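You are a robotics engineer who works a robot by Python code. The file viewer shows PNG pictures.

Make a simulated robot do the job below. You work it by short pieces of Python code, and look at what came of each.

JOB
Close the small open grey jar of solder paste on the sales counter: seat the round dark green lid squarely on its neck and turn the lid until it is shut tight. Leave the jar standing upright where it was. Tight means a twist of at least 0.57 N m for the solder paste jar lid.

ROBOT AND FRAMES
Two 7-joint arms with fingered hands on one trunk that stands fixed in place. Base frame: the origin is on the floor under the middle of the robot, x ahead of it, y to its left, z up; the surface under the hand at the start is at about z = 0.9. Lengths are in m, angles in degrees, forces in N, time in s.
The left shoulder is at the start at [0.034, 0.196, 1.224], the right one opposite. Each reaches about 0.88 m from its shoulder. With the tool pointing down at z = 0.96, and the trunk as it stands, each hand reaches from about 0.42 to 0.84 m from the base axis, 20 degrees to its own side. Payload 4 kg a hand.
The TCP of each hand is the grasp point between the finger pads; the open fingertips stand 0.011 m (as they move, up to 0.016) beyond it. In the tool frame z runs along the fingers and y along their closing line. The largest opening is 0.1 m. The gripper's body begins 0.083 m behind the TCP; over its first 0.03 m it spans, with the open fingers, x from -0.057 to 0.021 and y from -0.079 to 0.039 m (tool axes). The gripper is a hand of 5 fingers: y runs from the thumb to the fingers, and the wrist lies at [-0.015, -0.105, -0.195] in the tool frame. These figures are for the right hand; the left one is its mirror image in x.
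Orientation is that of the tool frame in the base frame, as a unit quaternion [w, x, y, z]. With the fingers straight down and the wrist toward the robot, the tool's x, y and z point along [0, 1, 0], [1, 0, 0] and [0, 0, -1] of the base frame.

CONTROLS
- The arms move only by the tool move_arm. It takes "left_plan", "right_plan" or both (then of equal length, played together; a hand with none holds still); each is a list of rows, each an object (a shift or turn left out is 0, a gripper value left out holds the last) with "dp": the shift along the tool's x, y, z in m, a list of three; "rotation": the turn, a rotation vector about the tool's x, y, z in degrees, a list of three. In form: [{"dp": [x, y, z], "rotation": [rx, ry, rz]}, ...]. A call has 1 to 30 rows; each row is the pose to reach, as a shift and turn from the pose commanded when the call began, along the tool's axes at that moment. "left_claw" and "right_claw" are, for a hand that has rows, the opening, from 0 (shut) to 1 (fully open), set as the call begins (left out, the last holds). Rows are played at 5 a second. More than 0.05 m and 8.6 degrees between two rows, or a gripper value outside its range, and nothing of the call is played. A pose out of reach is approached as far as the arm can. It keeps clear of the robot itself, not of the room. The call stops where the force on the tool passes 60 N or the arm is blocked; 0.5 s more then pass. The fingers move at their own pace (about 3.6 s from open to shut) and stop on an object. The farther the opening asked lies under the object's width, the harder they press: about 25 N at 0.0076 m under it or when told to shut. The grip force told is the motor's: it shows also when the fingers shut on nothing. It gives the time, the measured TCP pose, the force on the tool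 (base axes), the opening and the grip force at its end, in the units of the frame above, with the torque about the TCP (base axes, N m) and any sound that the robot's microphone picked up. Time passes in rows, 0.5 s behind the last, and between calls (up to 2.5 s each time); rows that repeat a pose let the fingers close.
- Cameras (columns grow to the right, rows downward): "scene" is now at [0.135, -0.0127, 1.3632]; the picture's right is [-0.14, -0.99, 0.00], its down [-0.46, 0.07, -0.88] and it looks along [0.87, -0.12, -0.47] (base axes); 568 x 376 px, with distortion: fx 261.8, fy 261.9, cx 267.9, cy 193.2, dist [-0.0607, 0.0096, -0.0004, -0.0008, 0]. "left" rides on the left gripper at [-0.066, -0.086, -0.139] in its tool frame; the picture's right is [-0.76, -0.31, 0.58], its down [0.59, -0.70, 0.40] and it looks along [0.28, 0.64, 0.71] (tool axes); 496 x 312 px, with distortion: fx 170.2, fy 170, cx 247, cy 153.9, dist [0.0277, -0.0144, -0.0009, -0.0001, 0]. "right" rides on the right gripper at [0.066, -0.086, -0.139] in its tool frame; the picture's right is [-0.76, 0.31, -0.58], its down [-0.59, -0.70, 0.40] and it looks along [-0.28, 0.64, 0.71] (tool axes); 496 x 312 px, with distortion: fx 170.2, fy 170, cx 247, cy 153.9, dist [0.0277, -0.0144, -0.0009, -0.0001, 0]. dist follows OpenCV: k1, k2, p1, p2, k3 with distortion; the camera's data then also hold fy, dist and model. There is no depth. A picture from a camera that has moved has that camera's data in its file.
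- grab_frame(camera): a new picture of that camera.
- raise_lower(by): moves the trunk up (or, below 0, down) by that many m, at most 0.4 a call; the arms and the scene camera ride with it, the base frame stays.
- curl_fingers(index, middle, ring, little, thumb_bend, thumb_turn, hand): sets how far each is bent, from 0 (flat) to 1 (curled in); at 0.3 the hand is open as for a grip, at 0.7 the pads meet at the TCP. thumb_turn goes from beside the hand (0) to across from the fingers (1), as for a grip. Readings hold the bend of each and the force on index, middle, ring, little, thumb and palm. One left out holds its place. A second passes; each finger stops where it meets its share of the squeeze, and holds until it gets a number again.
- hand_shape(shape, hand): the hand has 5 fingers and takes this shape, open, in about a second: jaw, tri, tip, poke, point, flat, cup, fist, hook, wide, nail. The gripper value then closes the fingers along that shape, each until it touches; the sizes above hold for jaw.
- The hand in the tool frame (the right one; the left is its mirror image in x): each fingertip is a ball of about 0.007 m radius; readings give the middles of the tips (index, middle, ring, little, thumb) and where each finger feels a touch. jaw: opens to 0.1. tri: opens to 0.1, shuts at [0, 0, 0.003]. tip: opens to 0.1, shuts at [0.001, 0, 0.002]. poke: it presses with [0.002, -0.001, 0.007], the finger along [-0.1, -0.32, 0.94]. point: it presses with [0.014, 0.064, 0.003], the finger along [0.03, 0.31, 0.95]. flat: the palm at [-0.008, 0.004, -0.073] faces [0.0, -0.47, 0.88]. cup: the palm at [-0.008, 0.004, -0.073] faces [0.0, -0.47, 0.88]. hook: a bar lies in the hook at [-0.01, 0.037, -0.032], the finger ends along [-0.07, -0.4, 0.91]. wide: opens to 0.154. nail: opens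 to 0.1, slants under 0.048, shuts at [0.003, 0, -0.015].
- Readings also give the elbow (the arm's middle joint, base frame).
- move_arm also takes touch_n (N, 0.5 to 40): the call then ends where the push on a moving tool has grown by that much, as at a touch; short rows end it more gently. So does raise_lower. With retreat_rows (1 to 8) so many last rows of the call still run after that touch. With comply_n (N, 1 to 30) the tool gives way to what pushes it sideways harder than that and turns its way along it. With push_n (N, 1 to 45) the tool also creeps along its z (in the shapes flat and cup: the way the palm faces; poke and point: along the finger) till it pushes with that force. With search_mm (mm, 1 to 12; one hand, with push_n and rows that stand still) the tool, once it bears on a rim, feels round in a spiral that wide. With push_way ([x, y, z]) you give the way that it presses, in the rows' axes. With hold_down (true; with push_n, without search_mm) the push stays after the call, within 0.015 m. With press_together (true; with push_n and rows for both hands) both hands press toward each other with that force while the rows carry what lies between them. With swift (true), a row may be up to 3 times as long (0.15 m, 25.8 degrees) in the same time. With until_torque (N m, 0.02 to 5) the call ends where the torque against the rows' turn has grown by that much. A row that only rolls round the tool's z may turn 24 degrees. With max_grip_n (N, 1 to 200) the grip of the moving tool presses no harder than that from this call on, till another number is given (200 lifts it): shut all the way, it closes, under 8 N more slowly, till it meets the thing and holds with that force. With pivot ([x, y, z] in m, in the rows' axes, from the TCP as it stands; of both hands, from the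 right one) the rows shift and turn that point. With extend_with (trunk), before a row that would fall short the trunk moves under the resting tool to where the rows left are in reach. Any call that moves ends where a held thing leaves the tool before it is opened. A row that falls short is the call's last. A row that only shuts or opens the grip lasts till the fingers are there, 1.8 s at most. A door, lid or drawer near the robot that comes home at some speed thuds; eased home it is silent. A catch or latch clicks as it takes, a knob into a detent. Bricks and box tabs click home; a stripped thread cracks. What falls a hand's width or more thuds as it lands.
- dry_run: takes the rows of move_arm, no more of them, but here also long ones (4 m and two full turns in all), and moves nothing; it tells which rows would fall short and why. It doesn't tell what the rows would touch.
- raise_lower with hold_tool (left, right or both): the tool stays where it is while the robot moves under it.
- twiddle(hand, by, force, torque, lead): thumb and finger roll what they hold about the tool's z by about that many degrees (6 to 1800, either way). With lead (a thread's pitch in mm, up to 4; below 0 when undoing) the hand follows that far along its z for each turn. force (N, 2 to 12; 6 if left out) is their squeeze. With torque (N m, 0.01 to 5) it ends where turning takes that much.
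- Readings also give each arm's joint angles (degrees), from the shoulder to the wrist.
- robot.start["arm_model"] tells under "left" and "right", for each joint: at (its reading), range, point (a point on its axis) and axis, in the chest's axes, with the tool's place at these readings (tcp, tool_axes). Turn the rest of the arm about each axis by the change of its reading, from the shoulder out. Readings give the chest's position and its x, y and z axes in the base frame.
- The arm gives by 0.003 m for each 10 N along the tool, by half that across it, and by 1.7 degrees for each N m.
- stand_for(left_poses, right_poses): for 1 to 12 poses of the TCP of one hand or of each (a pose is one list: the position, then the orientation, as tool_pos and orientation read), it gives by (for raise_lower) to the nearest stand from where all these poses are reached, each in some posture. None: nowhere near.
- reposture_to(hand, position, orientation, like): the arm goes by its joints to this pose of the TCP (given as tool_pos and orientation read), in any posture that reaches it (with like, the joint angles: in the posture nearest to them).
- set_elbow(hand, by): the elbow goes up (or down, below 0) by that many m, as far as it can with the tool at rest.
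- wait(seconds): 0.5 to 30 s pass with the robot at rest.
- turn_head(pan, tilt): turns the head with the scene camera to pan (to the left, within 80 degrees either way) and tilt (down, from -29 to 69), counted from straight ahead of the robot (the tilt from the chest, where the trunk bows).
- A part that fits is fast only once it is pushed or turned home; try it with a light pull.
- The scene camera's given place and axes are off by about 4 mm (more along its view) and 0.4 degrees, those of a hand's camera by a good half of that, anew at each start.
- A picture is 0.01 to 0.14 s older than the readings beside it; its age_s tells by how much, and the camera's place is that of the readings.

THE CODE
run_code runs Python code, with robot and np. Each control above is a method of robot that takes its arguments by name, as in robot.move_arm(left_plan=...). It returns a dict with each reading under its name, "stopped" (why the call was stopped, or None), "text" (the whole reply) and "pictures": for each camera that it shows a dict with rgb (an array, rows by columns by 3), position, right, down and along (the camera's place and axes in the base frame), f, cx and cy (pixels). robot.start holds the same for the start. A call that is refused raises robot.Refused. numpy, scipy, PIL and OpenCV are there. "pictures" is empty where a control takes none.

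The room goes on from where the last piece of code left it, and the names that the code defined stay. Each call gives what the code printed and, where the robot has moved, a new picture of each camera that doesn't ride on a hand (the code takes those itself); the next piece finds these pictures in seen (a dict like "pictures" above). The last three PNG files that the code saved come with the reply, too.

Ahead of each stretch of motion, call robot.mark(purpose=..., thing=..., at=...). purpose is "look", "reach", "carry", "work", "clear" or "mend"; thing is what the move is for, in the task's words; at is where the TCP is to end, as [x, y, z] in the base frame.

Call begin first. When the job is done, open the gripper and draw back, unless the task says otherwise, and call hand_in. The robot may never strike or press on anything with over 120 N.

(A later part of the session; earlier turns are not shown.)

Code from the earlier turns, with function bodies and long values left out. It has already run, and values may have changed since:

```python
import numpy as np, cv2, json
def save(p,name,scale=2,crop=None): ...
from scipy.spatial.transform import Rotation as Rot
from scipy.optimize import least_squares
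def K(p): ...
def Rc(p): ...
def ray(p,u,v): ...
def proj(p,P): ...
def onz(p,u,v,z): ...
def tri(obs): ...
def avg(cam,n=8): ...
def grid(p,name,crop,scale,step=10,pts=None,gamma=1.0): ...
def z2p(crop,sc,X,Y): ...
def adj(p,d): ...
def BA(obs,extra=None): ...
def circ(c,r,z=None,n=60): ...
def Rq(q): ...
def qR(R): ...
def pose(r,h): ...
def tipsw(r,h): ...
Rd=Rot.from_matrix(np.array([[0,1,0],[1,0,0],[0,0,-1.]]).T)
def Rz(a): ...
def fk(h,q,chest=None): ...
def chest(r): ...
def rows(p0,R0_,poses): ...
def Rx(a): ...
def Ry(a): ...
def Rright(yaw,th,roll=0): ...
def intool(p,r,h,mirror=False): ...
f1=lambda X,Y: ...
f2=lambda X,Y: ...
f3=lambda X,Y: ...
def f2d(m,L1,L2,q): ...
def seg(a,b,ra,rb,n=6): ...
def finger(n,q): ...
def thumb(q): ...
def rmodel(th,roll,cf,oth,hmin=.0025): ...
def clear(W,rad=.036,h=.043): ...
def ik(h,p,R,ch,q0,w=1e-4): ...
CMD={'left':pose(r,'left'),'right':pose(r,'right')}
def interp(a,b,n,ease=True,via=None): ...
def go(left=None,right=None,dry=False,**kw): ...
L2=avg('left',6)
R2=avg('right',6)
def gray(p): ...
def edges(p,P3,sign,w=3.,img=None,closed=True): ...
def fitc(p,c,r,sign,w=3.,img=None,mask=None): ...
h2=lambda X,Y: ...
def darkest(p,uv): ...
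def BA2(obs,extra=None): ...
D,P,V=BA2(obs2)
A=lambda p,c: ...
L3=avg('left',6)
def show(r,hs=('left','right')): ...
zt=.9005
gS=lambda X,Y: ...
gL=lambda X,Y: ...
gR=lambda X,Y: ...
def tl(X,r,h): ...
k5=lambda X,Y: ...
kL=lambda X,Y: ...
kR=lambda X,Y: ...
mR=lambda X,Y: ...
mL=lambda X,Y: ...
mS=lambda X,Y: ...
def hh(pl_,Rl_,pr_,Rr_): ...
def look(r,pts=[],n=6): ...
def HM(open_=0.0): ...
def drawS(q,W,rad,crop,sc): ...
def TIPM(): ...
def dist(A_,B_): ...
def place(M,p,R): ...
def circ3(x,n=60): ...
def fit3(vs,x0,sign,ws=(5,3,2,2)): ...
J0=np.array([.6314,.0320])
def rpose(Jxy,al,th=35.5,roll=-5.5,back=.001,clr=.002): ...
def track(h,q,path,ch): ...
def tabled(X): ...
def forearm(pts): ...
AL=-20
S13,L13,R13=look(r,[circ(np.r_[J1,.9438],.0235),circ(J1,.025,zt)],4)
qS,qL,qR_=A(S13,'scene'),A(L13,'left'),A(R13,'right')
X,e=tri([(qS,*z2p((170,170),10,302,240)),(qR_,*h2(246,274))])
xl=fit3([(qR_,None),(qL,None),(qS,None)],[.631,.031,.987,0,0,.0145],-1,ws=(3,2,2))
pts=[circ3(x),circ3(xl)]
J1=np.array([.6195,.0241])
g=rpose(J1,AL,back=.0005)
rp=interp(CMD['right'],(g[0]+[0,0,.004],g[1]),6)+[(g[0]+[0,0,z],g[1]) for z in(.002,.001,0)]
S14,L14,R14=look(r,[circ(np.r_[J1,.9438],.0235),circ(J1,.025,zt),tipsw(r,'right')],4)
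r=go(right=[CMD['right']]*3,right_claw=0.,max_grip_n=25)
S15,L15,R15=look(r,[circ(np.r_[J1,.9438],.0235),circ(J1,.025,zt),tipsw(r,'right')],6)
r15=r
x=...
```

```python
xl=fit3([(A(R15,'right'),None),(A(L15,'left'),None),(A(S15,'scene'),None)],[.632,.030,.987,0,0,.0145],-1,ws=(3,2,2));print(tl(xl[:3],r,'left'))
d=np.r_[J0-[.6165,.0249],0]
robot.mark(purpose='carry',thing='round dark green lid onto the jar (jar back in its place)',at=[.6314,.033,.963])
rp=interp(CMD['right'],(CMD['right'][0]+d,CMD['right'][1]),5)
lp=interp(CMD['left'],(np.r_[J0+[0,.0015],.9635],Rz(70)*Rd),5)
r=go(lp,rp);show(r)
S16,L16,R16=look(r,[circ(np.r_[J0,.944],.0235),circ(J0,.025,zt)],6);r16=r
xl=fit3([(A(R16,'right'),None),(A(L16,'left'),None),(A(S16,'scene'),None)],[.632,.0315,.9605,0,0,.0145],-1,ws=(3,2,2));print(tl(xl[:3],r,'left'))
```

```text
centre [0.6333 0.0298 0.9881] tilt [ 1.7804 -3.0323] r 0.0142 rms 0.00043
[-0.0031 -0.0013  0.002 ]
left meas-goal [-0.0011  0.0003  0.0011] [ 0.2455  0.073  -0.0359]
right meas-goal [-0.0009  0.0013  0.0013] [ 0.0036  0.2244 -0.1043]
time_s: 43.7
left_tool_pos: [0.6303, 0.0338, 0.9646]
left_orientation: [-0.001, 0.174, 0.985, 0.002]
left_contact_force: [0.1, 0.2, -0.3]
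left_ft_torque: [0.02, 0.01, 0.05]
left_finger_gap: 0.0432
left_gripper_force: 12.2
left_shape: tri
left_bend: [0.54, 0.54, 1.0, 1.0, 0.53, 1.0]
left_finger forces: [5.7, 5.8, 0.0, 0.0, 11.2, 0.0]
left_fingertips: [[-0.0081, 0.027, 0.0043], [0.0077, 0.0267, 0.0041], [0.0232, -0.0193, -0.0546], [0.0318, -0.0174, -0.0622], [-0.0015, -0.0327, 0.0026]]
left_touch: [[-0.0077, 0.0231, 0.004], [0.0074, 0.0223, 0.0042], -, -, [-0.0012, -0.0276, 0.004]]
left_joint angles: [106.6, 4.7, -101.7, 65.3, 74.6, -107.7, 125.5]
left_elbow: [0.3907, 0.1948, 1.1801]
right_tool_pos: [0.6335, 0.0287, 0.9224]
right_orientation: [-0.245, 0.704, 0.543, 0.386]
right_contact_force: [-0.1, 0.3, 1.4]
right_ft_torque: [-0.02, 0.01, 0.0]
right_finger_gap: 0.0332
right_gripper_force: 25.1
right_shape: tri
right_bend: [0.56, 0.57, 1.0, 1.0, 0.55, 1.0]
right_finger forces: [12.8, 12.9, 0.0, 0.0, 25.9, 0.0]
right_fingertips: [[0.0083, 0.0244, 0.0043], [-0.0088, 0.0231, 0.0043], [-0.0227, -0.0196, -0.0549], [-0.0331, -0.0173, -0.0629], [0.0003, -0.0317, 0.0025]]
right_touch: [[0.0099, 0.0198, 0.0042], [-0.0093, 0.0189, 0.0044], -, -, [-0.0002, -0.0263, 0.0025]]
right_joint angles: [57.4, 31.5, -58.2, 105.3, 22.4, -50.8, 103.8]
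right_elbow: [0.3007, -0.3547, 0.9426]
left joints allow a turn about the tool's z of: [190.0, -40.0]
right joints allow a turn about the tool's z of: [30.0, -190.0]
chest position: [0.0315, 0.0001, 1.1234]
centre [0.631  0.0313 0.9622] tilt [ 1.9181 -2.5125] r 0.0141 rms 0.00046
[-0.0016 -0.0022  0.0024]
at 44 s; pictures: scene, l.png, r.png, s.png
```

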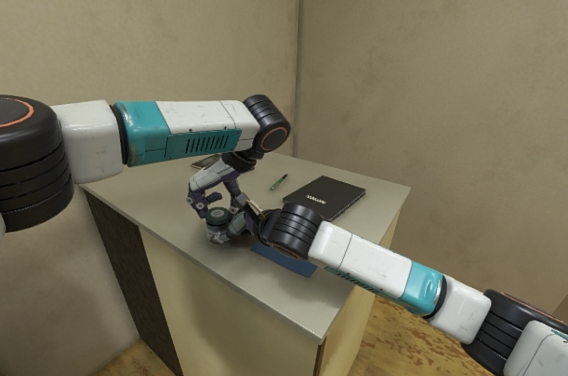

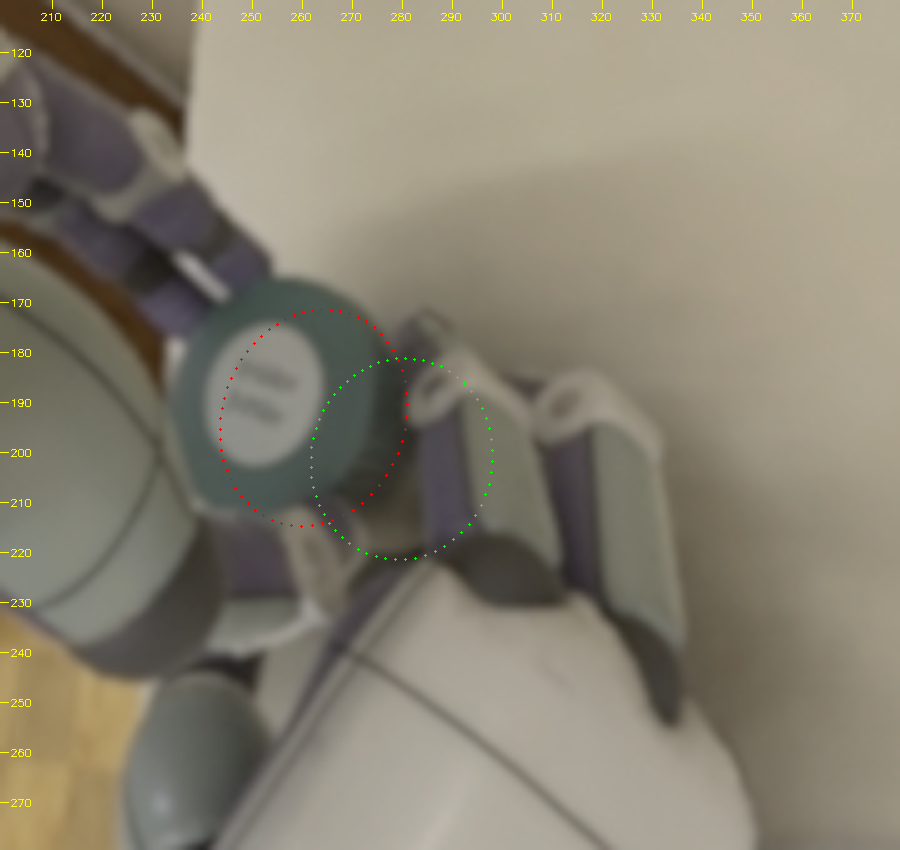

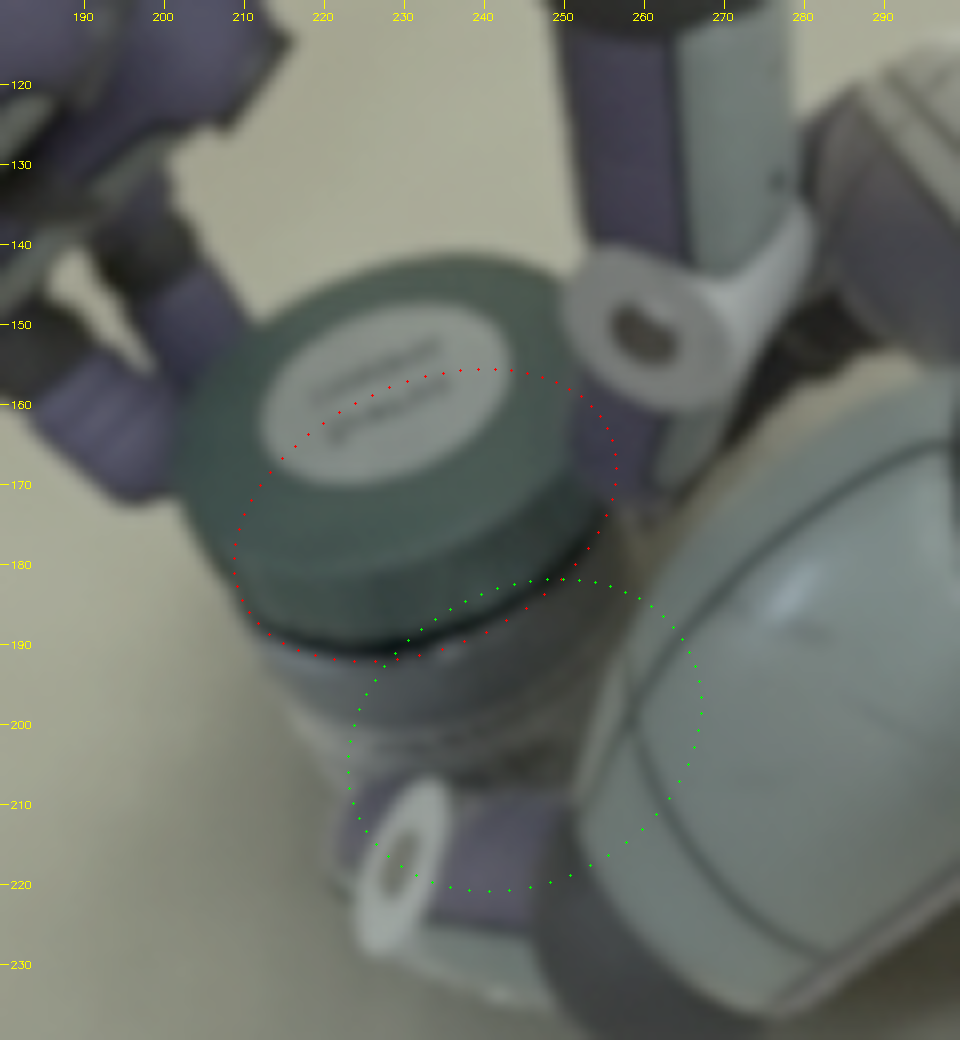

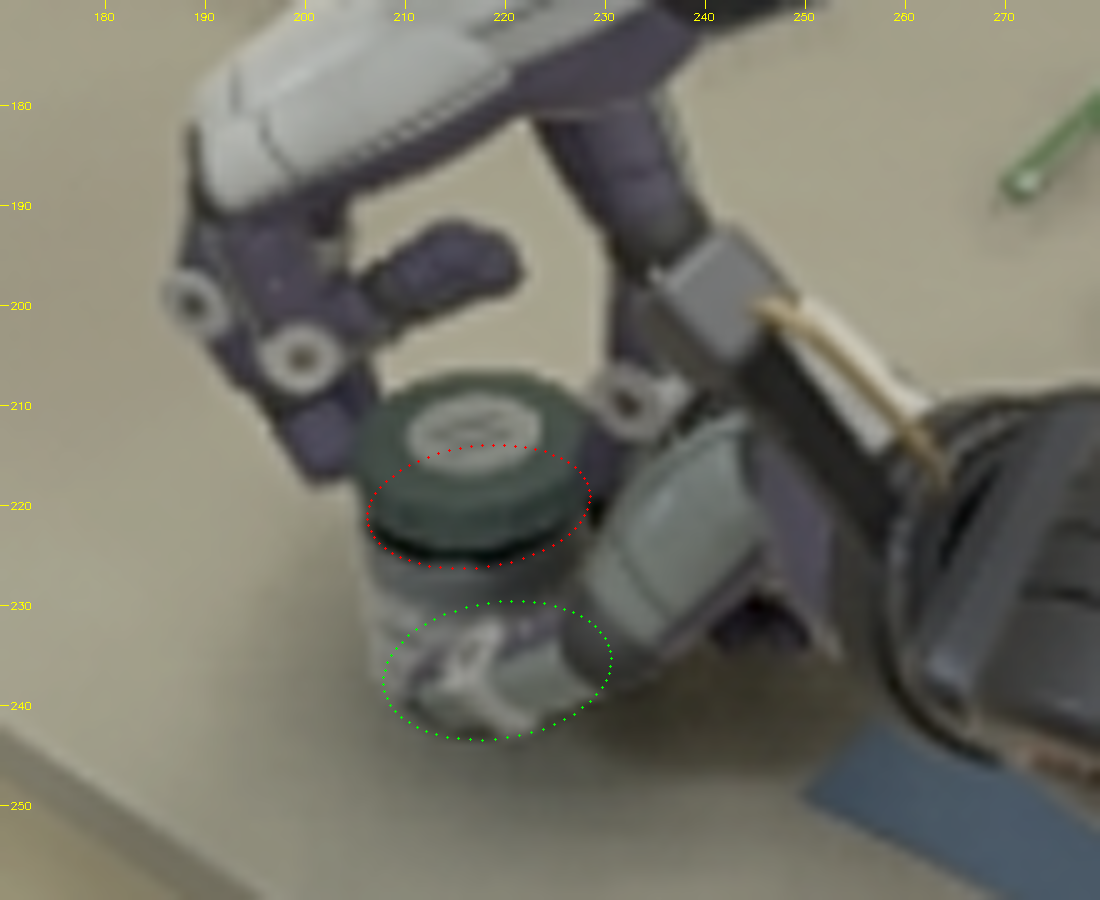

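```python
def c2c(X,qa,qb): return qb['position']+((np.array(X)-qa['position'])@Rc(qa).T)@Rc(qb)
qR_,qL,qS=A(R16,'right'),A(L16,'left'),A(S16,'scene')
xj=fit3([(A(R15,'right'),lambda E:~((E[:,0]>240)&(E[:,1]<168))),(A(L15,'left'),lambda E:(E[:,1]>200)&(E[:,0]>273))],[*J1,.944,0,0,.022],1,ws=(3,2,2))
Jc=c2c(xj[:3],A(R15,'right'),qR_);print('jar by right cam',Jc)
p_,R_=pose(r,'right');print('jar by touch',p_+R_.apply([0,-.0033,.0036]),'cam in tool',tl(R16['position'],r,'right'),tl(R15['position'],r15,'right'))
p_,R_=pose(r,'left');print('lid by touch',p_+R_.apply([-.0013,-.0018,.003]),'cam in tool',tl(L16['position'],r,'left'),tl(L15['position'],r15,'left'))
def lidpts(x):
    R_=Rot.from_rotvec([x[3],x[4],0]);n=R_.apply([0,0,1])
    return [circ3(np.r_[x[:5],.0142]),circ3(np.r_[x[:3]-n*x[5],x[3:5],x[7]-.0003]),circ3(np.r_[x[:3]-n*x[6],x[3:5],x[7]])]
def green(q): f=q['f32'];return (f[...,1]-f[...,0])/(f.mean(2)+10)*100
def fitlid(qs,x0,shape=(.0015,.010,.0252),sig=.0004):
    x=np.r_[x0[:5],shape]
    for it in range(3):
        Es=[]
        for q in qs:
            C=lidpts(x);v=(x[:3]-q['position'])[:2];v/=np.linalg.norm(v)
            for j,c_ in enumerate(C):
                E,W_=edges(q,c_,1 if j==0 else -1,2,green(q)) if j else edges(q,c_,-1,2)
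                if j:
                    E2,W2=edges(q,c_,1,2);use=W2>9;E[use]=E2[use];W_=np.where(use,W2,0)
                side=((c_-c_.mean(0))[:,:2]@v)/.025
                k=(W_>3)&([side>-2,side>.1,side<-.25][j])
                uv=proj(q,c_);t=np.roll(uv,-1,0)-np.roll(uv,1,0);t/=np.linalg.norm(t,axis=1)[:,None]
                Es.append((q,j,k,E,np.c_[t[:,1],-t[:,0]]))
        def f(x):
            C=lidpts(x);return np.r_[np.concatenate([((proj(q,C[j])-E)*n).sum(1)[k] for q,j,k,E,n in Es]),(x[5:]-shape)/sig]
        s_=least_squares(f,x,loss='soft_l1',f_scale=.3,x_scale=[.001]*3+[.02]*2+[.001]*3);x=s_.x
    n=Rot.from_rotvec([x[3],x[4],0]).apply([0,0,1])
    print('label',x[:3],'bottom',x[:3]-n*x[6],'tilt',np.degrees(x[3:5]),'shape',x[5:],'rms',np.std(s_.fun).round(2));return x
xa=fitlid([qR_],xl);xb=fitlid([qR_,qL],xl);xc=fitlid([qR_,qL,qS],xl);fitlid([qL],xl)
print('on the table');fitlid([A(L3,'left')],np.r_[P['lid'],0,0]);fitlid([A(L2,'left'),A(R2,'right')],np.r_[P['lid'],0,0])
pts=lidpts(xb)+[circ(Jc,.022)]
grid(qR_,'r.png',(185,125,285,225),9,pts=pts,gamma=.6);grid(qL,'l.png',(220,150,320,250),9,pts=pts,gamma=.6);grid(qS,'s.png',(190,195,250,255),14,pts=pts,gamma=.6)
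```

```text
centre [0.6167 0.025  0.9444] tilt [ 0.2438 -0.9826] r 0.022 rms 0.00032
jar by right cam [0.6308 0.0335 0.9434]
jar by touch [0.6314 0.0324 0.9201] cam in tool [ 0.0653 -0.0866 -0.1375] [ 0.0669 -0.0866 -0.1394]
lid by touch [0.6309 0.0317 0.9616] cam in tool [-0.066  -0.0862 -0.138 ] [-0.068  -0.0862 -0.1391]
label [0.6316 0.0308 0.9614] bottom [0.6319 0.0311 0.9512] tilt [ 1.9929 -2.1582] shape [0.0015 0.0102 0.0263] rms 0.41
label [0.631  0.0311 0.962 ] bottom [0.6314 0.0313 0.9518] tilt [ 1.2637 -2.1845] shape [0.0015 0.0102 0.0259] rms 0.5
label [0.631  0.0312 0.962 ] bottom [0.6316 0.0315 0.9478] tilt [ 1.1188 -2.3993] shape [0.0013 0.0143 0.0256] rms 0.77
label [0.6312 0.0315 0.9623] bottom [0.6317 0.0318 0.9523] tilt [ 1.7676 -3.2237] shape [0.0015 0.01   0.0253] rms 0.24
on the table
label [0.7936 0.1278 0.9097] bottom [0.7937 0.1278 0.8996] tilt [ 0.0345 -0.6122] shape [0.0015 0.0101 0.0257] rms 0.23
label [0.7922 0.1279 0.9113] bottom [0.7922 0.1281 0.9013] tilt [ 1.0966 -0.5224] shape [0.0012 0.01   0.0255] rms 0.21
at 44 s; pictures: r.png, l.png, s.png
```

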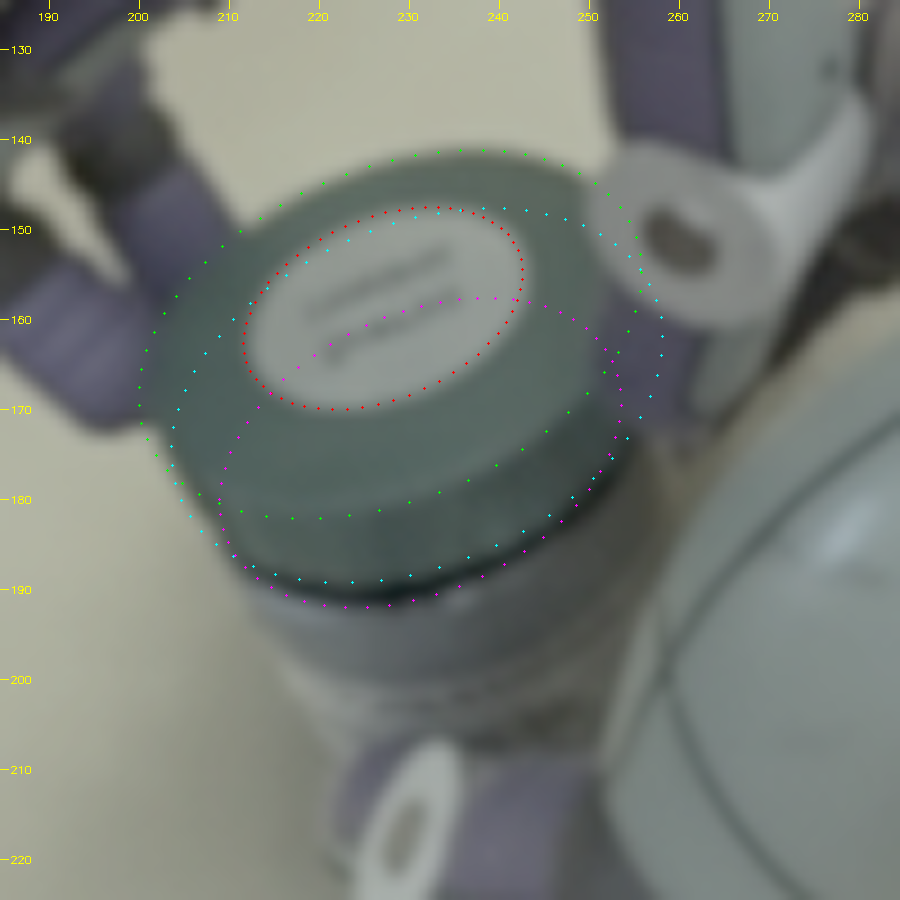

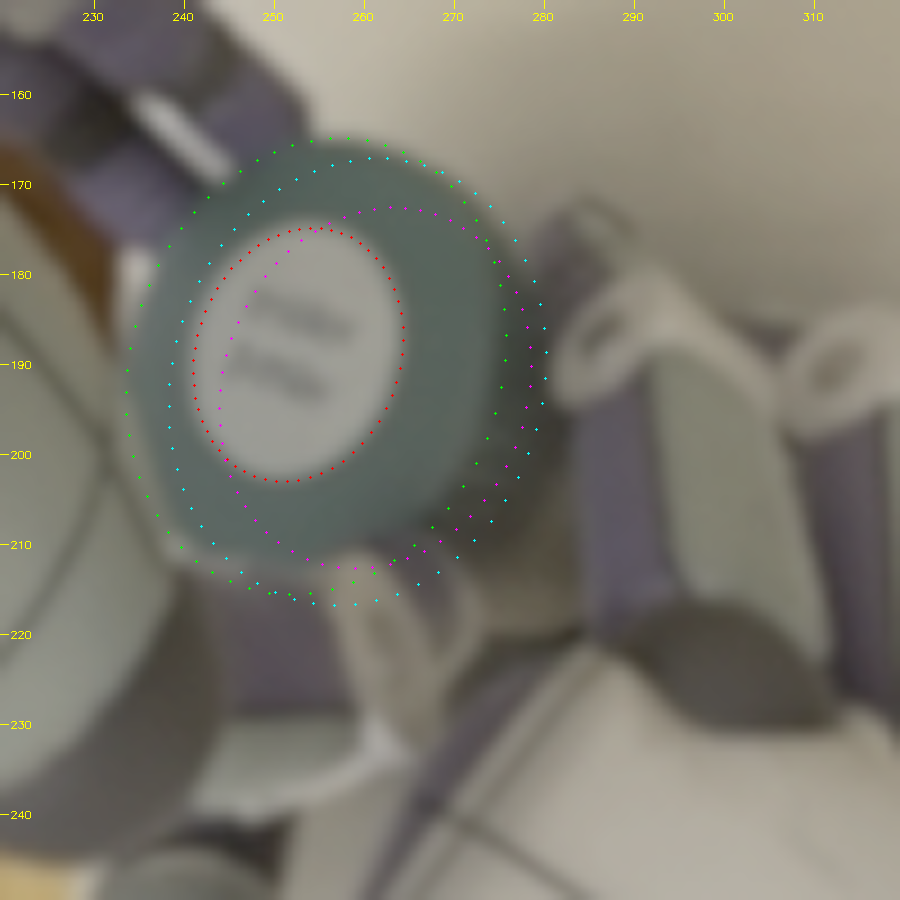

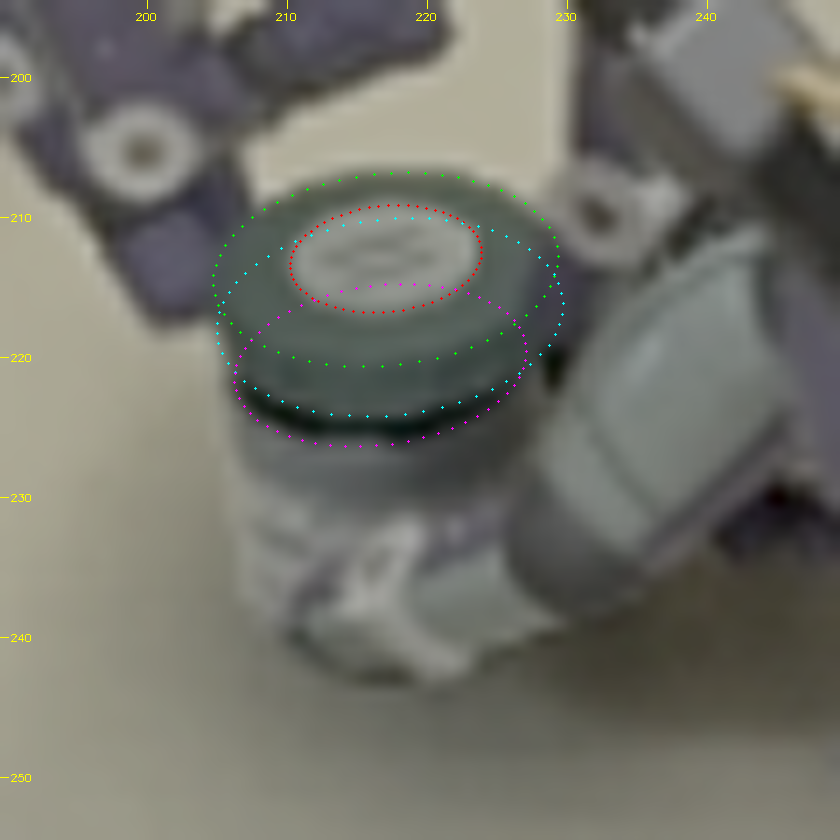

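```python
robot.mark(purpose='carry',thing='round dark green lid onto the neck',at=[.631,.035,.951])
g=CMD['left'][0]+[-.0002,.0018,0];Rg=Rot.from_rotvec([-1.3,1.6,0],degrees=True)*CMD['left'][1]
lp=[(np.r_[g[:2],z],Rg) for z in(.961,.9585,.957,.9558,.9546,.9534,.9522,.951,.9498,.9486,.9474,.9462)]
r=go(lp,touch_n=3.);show(r)
S17,L17,R17=look(r,[],6);r17=r
qR_,qL=A(R17,'right'),A(L17,'left')
p_,R_=pose(r,'left');xl=fit3([(qR_,None),(qL,None)],[*(p_+R_.apply([-.0016,-.002,.0025])),0,0,.0142],-1,ws=(3,2,2))
xb=fitlid([qR_,qL],xl);print('jar',c2c(xj[:3],A(R15,'right'),qR_))
```

```text
left meas-goal [0.     0.0004 0.0103] [-0.2667  0.0716 -0.033 ]
time_s: 45.7
left_tool_pos: [0.6312, 0.0357, 0.9565]
left_orientation: [-0.012, 0.174, 0.985, -0.016]
left_contact_force: [-0.3, 0.7, 1.6]
left_ft_torque: [-0.02, 0.03, 0.01]
left_finger_gap: 0.0434
left_gripper_force: 12.1
left_shape: tri
left_bend: [0.54, 0.54, 1.0, 1.0, 0.53, 1.0]
left_finger forces: [5.5, 5.5, 0.0, 0.0, 10.9, 0.0]
left_fingertips: [[-0.0081, 0.027, 0.0043], [0.0089, 0.0275, 0.0043], [0.0232, -0.0193, -0.0546], [0.0318, -0.0174, -0.0622], [-0.0004, -0.0329, 0.0034]]
left_touch: [[-0.0077, 0.0232, 0.0045], [0.0079, 0.0213, 0.0042], -, -, [0.0001, -0.0283, 0.0035]]
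left_joint angles: [105.7, 5.5, -100.9, 64.8, 75.1, -107.1, 124.3]
left_elbow: [0.3898, 0.1977, 1.1745]
right_tool_pos: [0.6334, 0.0285, 0.9224]
right_orientation: [-0.246, 0.704, 0.542, 0.387]
right_contact_force: [-0.2, -1.1, 2.4]
right_ft_torque: [0.02, 0.05, -0.02]
right_finger_gap: 0.0332
right_gripper_force: 24.3
right_shape: tri
right_bend: [0.56, 0.57, 1.0, 1.0, 0.55, 1.0]
right_finger forces: [13.0, 13.4, 0.0, 0.0, 26.2, 0.1]
right_fingertips: [[0.0075, 0.025, 0.0044], [-0.0088, 0.0231, 0.0043], [-0.0227, -0.0196, -0.0549], [-0.0331, -0.0173, -0.0629], [0.0003, -0.0317, 0.0025]]
right_touch: [[0.009, 0.0197, 0.0045], [-0.0095, 0.0189, 0.0046], -, -, [0.0001, -0.0258, 0.0028]]
right_joint angles: [57.4, 31.6, -58.2, 105.3, 22.5, -50.9, 103.8]
right_elbow: [0.3007, -0.3547, 0.9426]
left joints allow a turn about the tool's z of: [190.0, -40.0]
chest position: [0.0314, 0.0001, 1.1234]
stopped in row 8 (left hand): the force on the tool changed by as much as was asked; the commanded pose now lies on the row's line, as far along as the tool got
centre [0.6307 0.0342 0.9546] tilt [0.2573 0.155 ] r 0.0141 rms 0.00059
label [0.6308 0.034  0.9547] bottom [0.6308 0.0341 0.9447] tilt [0.0595 0.3844] shape [0.0012 0.01   0.0255] rms 0.5
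jar [0.6307 0.0333 0.9435]
at 46 s; pictures: scene, l.png, r.png, s.png
```

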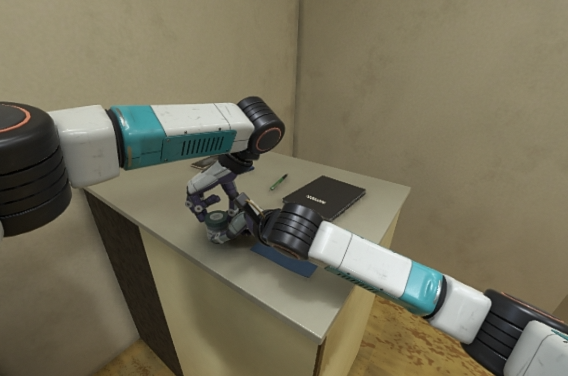

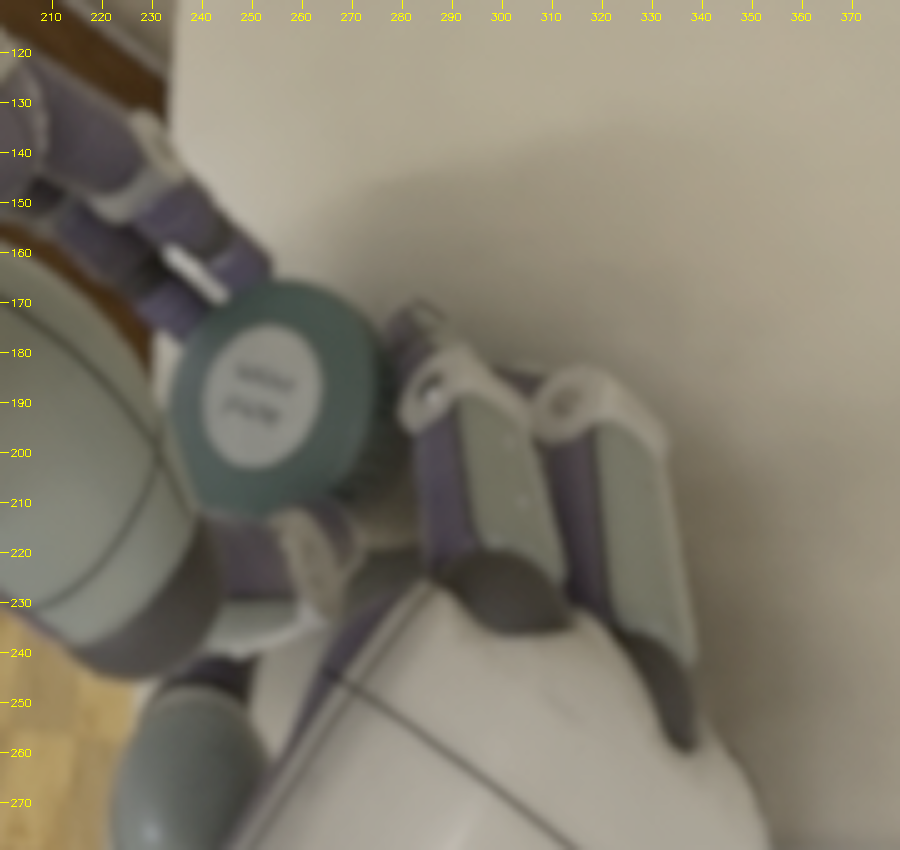

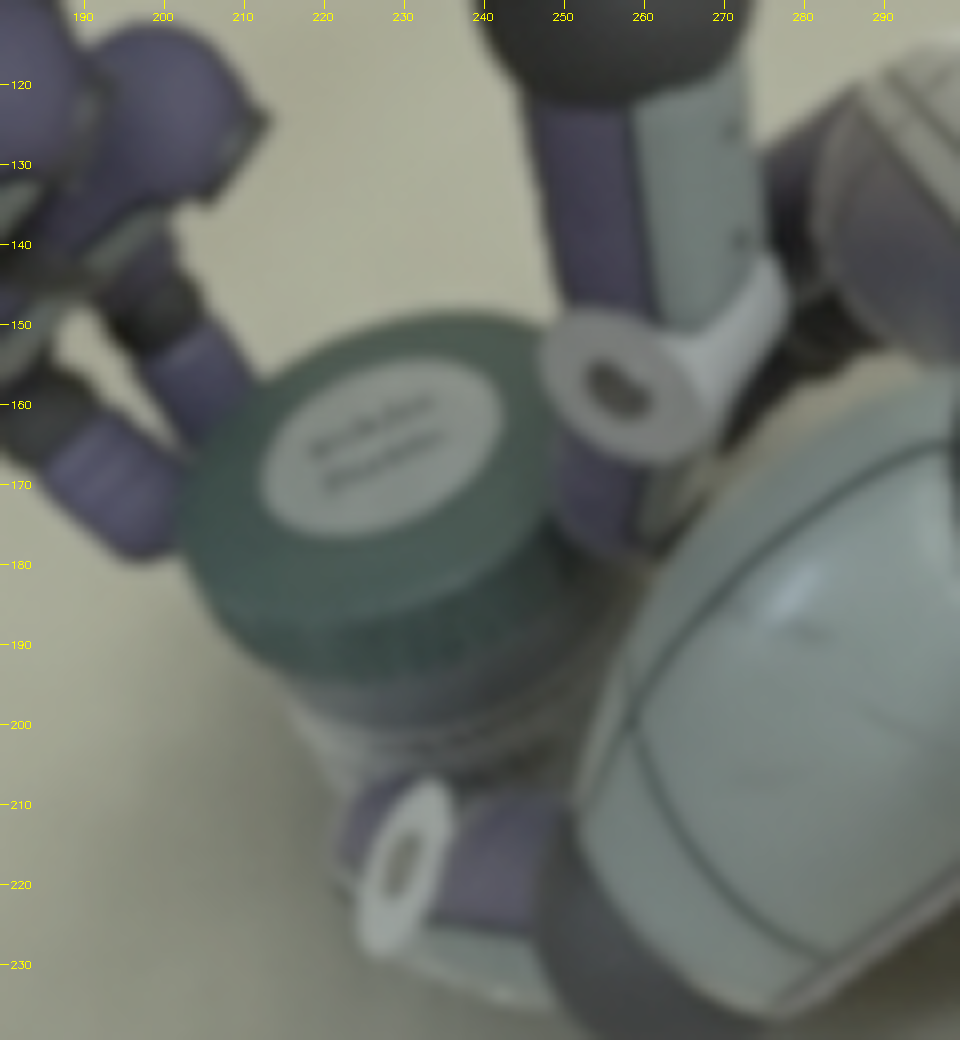

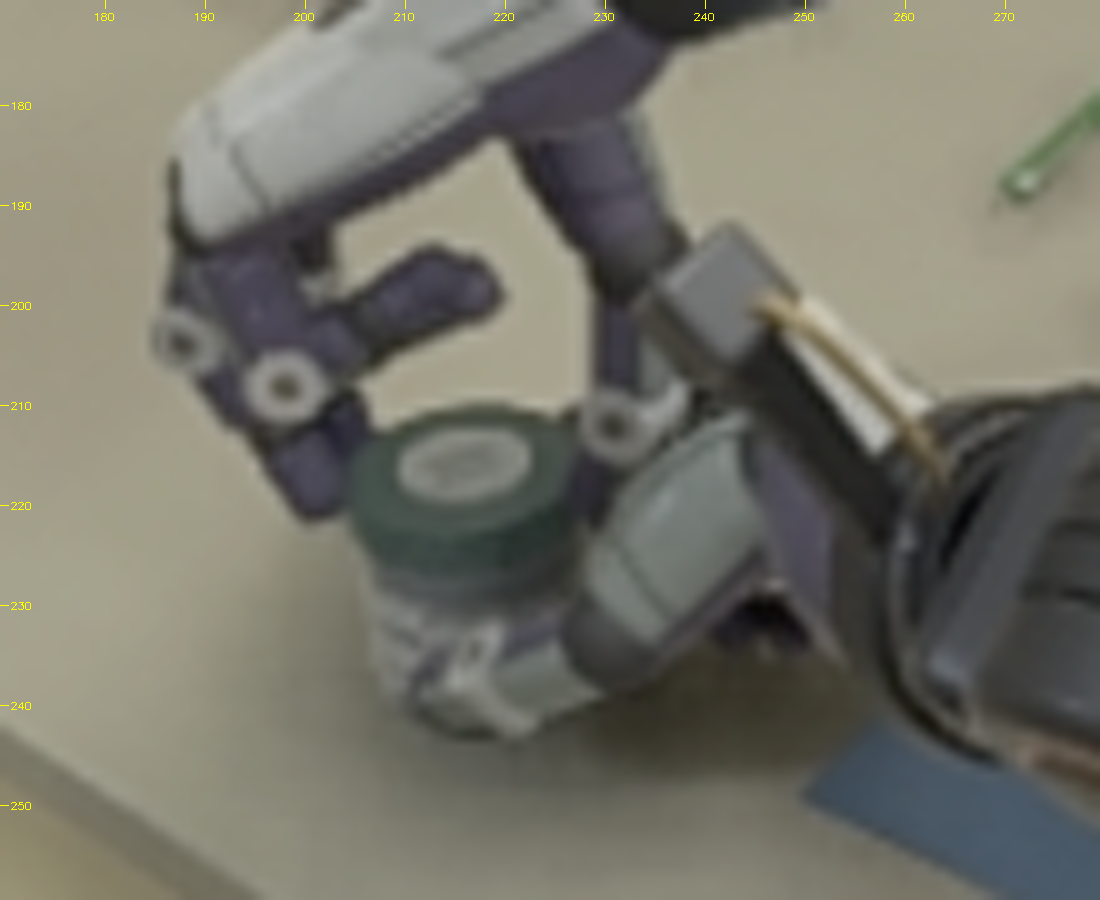

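```python
CMD['left']=(np.r_[g[:2],.956],Rg)
g=g+[0,-.0012,0]
lp=[(np.r_[g[:2],z],Rg) for z in(.9565,.956,.955,.954,.953,.952,.951,.950,.949,.948,.947)]
r=go(lp,touch_n=3.5);show(r)
def meas(r,n=6):
    global Sx,Lx,Rx_
    Sx,Lx,Rx_=look(r,[],n);qR_,qL=A(Rx_,'right'),A(Lx,'left')
    p_,R_=pose(r,'left');xl=fit3([(qR_,None),(qL,None)],[*(p_+R_.apply([-.001,-.002,.0025])),0,0,.0142],-1,ws=(3,2,2))
    xb=fitlid([qR_,qL],xl);jj=c2c(xj[:3],A(R15,'right'),qR_);print('jar',jj,'label-jar',xb[:3]-jj,'label in tool',tl(xb[:3],r,'left'));return xb
xb=meas(r)
```

```text
left meas-goal [-0.0005  0.0003  0.0061] [-0.1738 -0.0611 -0.0327]
time_s: 47.9
left_tool_pos: [0.6307, 0.0344, 0.9531]
left_orientation: [-0.011, 0.174, 0.985, -0.015]
left_contact_force: [-1.4, 1.8, 2.8]
left_ft_torque: [0.0, -0.03, 0.02]
left_finger_gap: 0.0423
left_gripper_force: 12.5
left_shape: tri
left_bend: [0.54, 0.54, 1.0, 1.0, 0.52, 1.0]
left_finger forces: [5.8, 5.5, 0.0, 0.0, 11.2, 0.0]
left_fingertips: [[-0.0081, 0.027, 0.0043], [0.0089, 0.0275, 0.0043], [0.0232, -0.0193, -0.0546], [0.0318, -0.0174, -0.0622], [-0.0004, -0.0329, 0.0034]]
left_touch: [[-0.0082, 0.0222, 0.0042], [0.008, 0.022, 0.0043], -, -, [0.0002, -0.0274, 0.004]]
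left_joint angles: [105.3, 5.4, -100.8, 64.7, 74.8, -106.9, 124.5]
left_elbow: [0.3934, 0.1936, 1.172]
right_tool_pos: [0.6326, 0.0293, 0.921]
right_orientation: [-0.246, 0.705, 0.542, 0.386]
right_contact_force: [1.3, -1.0, 2.2]
right_ft_torque: [0.05, 0.1, -0.02]
right_finger_gap: 0.0332
right_gripper_force: 24.8
right_shape: tri
right_bend: [0.56, 0.57, 1.0, 1.0, 0.55, 1.0]
right_finger forces: [14.2, 13.5, 0.0, 0.0, 26.2, 0.1]
right_fingertips: [[0.0075, 0.025, 0.0044], [-0.0088, 0.0231, 0.0043], [-0.0227, -0.0196, -0.0549], [-0.0331, -0.0173, -0.0629], [0.0003, -0.0317, 0.0025]]
right_touch: [[0.008, 0.0202, 0.0036], [-0.0083, 0.0192, 0.0034], -, -, [-0.0002, -0.0261, 0.003]]
right_joint angles: [57.4, 31.6, -58.1, 105.2, 22.6, -50.8, 103.8]
right_elbow: [0.2997, -0.3542, 0.9442]
left joints allow a turn about the tool's z of: [190.0, -40.0]
chest position: [0.0313, 0.0001, 1.1234]
stopped in row 8 (left hand): the force on the tool changed by as much as was asked; the commanded pose now lies on the row's line, as far along as the tool got
centre [0.6305 0.0328 0.9512] tilt [-0.6793 -4.3377] r 0.0142 rms 0.0005
label [0.6306 0.0328 0.9512] bottom [0.6314 0.0327 0.9412] tilt [-0.9044 -4.4835] shape [0.0014 0.01   0.0256] rms 0.46
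jar [0.6306 0.0324 0.9439] label-jar [-0.      0.0004  0.0073] label in tool [-0.0005 -0.0014  0.002 ]
at 48 s; pictures: scene, l.png, r.png, s.png
```

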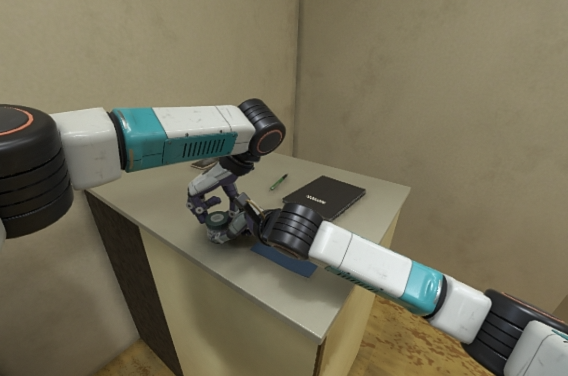

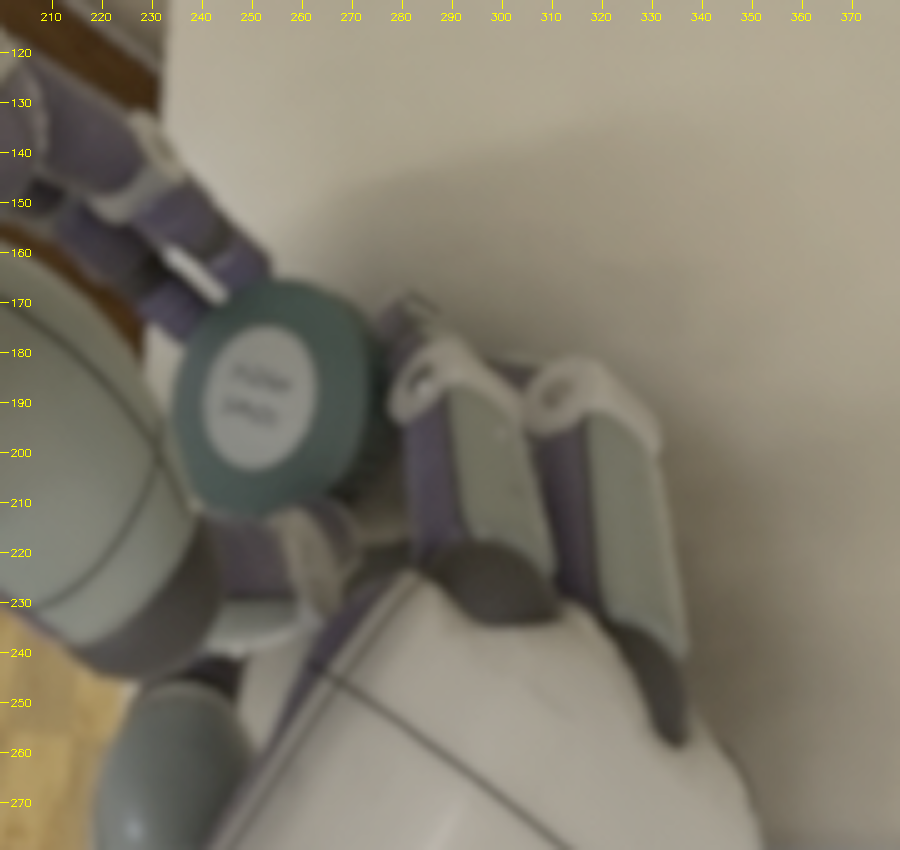

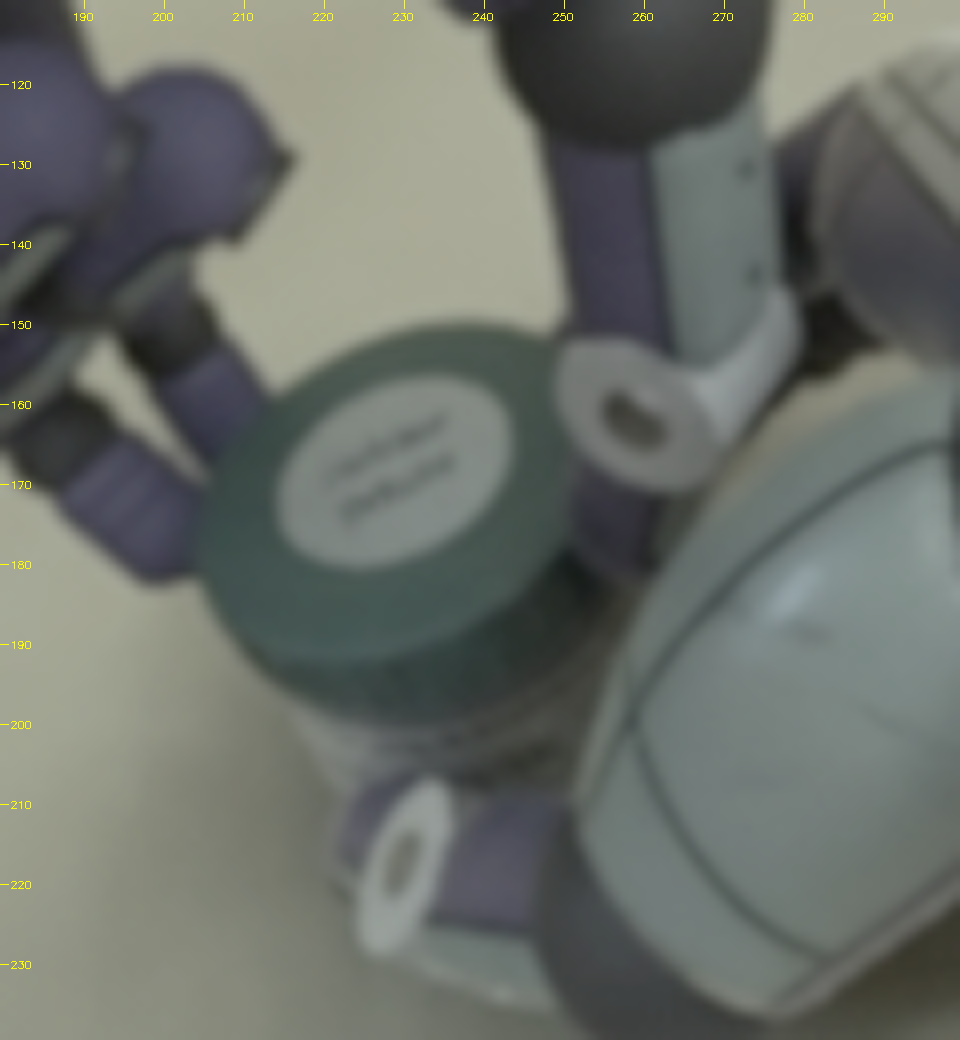

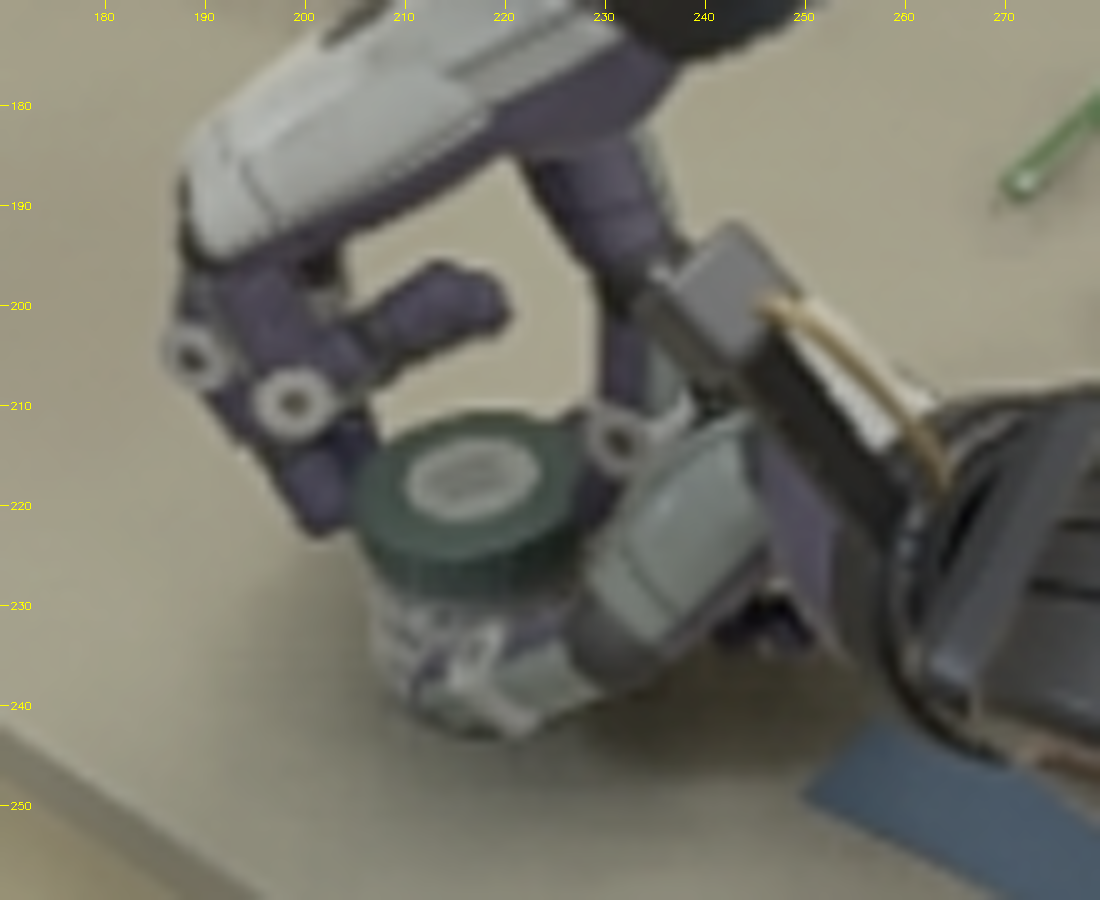

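```python
CMD['left']=(np.r_[g[:2],.9526],Rg)
ax=np.array([np.cos(np.radians(72)),np.sin(np.radians(72)),0]);dd=np.array([.95,-.3,0])
lp=[(np.r_[g[:2],z]+s*dd,Rot.from_rotvec(ax*t,degrees=True)*Rg) for s,z,t in((.0005,.9534,0),(.0012,.9535,1),(.0013,.953,2),(.0012,.9522,2.5),(.001,.9514,2.5),(.0008,.9506,2.5),(.0008,.9498,2.5),(.0008,.949,2.5),(.0008,.9482,2.5),(.0008,.9474,2.5),(.0008,.9466,2.5))]
r=go(lp,touch_n=3.);show(r);xb=meas(r)
```

```text
left meas-goal [-0.0009 -0.0003  0.0045] [-0.2132 -0.2394 -0.0851]
time_s: 49.9
left_tool_pos: [0.6311, 0.0336, 0.9511]
left_orientation: [-0.031, 0.174, 0.984, -0.012]
left_contact_force: [-1.2, 0.2, 2.4]
left_ft_torque: [-0.01, -0.02, 0.02]
left_finger_gap: 0.0427
left_gripper_force: 12.5
left_shape: tri
left_bend: [0.54, 0.54, 1.0, 1.0, 0.52, 1.0]
left_finger forces: [5.9, 5.4, 0.1, 0.0, 11.3, 0.0]
left_fingertips: [[-0.0081, 0.027, 0.0043], [0.0089, 0.0275, 0.0043], [0.0232, -0.0193, -0.0546], [0.0318, -0.0174, -0.0622], [-0.0004, -0.0329, 0.0034]]
left_touch: [[-0.0078, 0.023, 0.0044], [0.0081, 0.0216, 0.0047], -, -, [-0.0001, -0.0275, 0.0039]]
left_joint angles: [105.0, 3.7, -100.9, 61.1, 75.4, -108.0, 121.7]
left_elbow: [0.3937, 0.1885, 1.1728]
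right_tool_pos: [0.6333, 0.0275, 0.9203]
right_orientation: [-0.246, 0.705, 0.542, 0.386]
right_contact_force: [0.6, -0.2, 1.5]
right_ft_torque: [0.05, 0.07, 0.01]
right_finger_gap: 0.0332
right_gripper_force: 25.0
right_shape: tri
right_bend: [0.56, 0.57, 1.0, 1.0, 0.55, 1.0]
right_finger forces: [14.4, 13.6, 0.0, 0.0, 26.2, 0.0]
right_fingertips: [[0.0075, 0.025, 0.0044], [-0.0088, 0.0231, 0.0043], [-0.0227, -0.0196, -0.0549], [-0.0331, -0.0173, -0.0629], [0.0003, -0.0317, 0.0025]]
right_touch: [[0.0091, 0.0198, 0.0042], [-0.009, 0.0194, 0.0034], -, -, [0.0001, -0.0262, 0.0035]]
right_joint angles: [57.4, 31.7, -58.1, 105.1, 22.7, -50.7, 103.7]
right_elbow: [0.2995, -0.3554, 0.9475]
left joints allow a turn about the tool's z of: [190.0, -30.0]
chest position: [0.0313, 0.0001, 1.1234]
stopped in row 8 (left hand): the force on the tool changed by as much as was asked; the commanded pose now lies on the row's line, as far along as the tool got
centre [0.6307 0.0317 0.9527] tilt [-0.9817 -3.7872] r 0.0141 rms 0.00021
label [0.6307 0.0318 0.9526] bottom [0.6314 0.0315 0.9427] tilt [-1.5396 -3.8966] shape [0.0012 0.01   0.0253] rms 0.28
jar [0.6321 0.0323 0.9442] label-jar [-0.0015 -0.0005  0.0085] label in tool [-0.0001 -0.0019 -0.0015]
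at 50 s; pictures: scene, l.png, r.png, s.png
```

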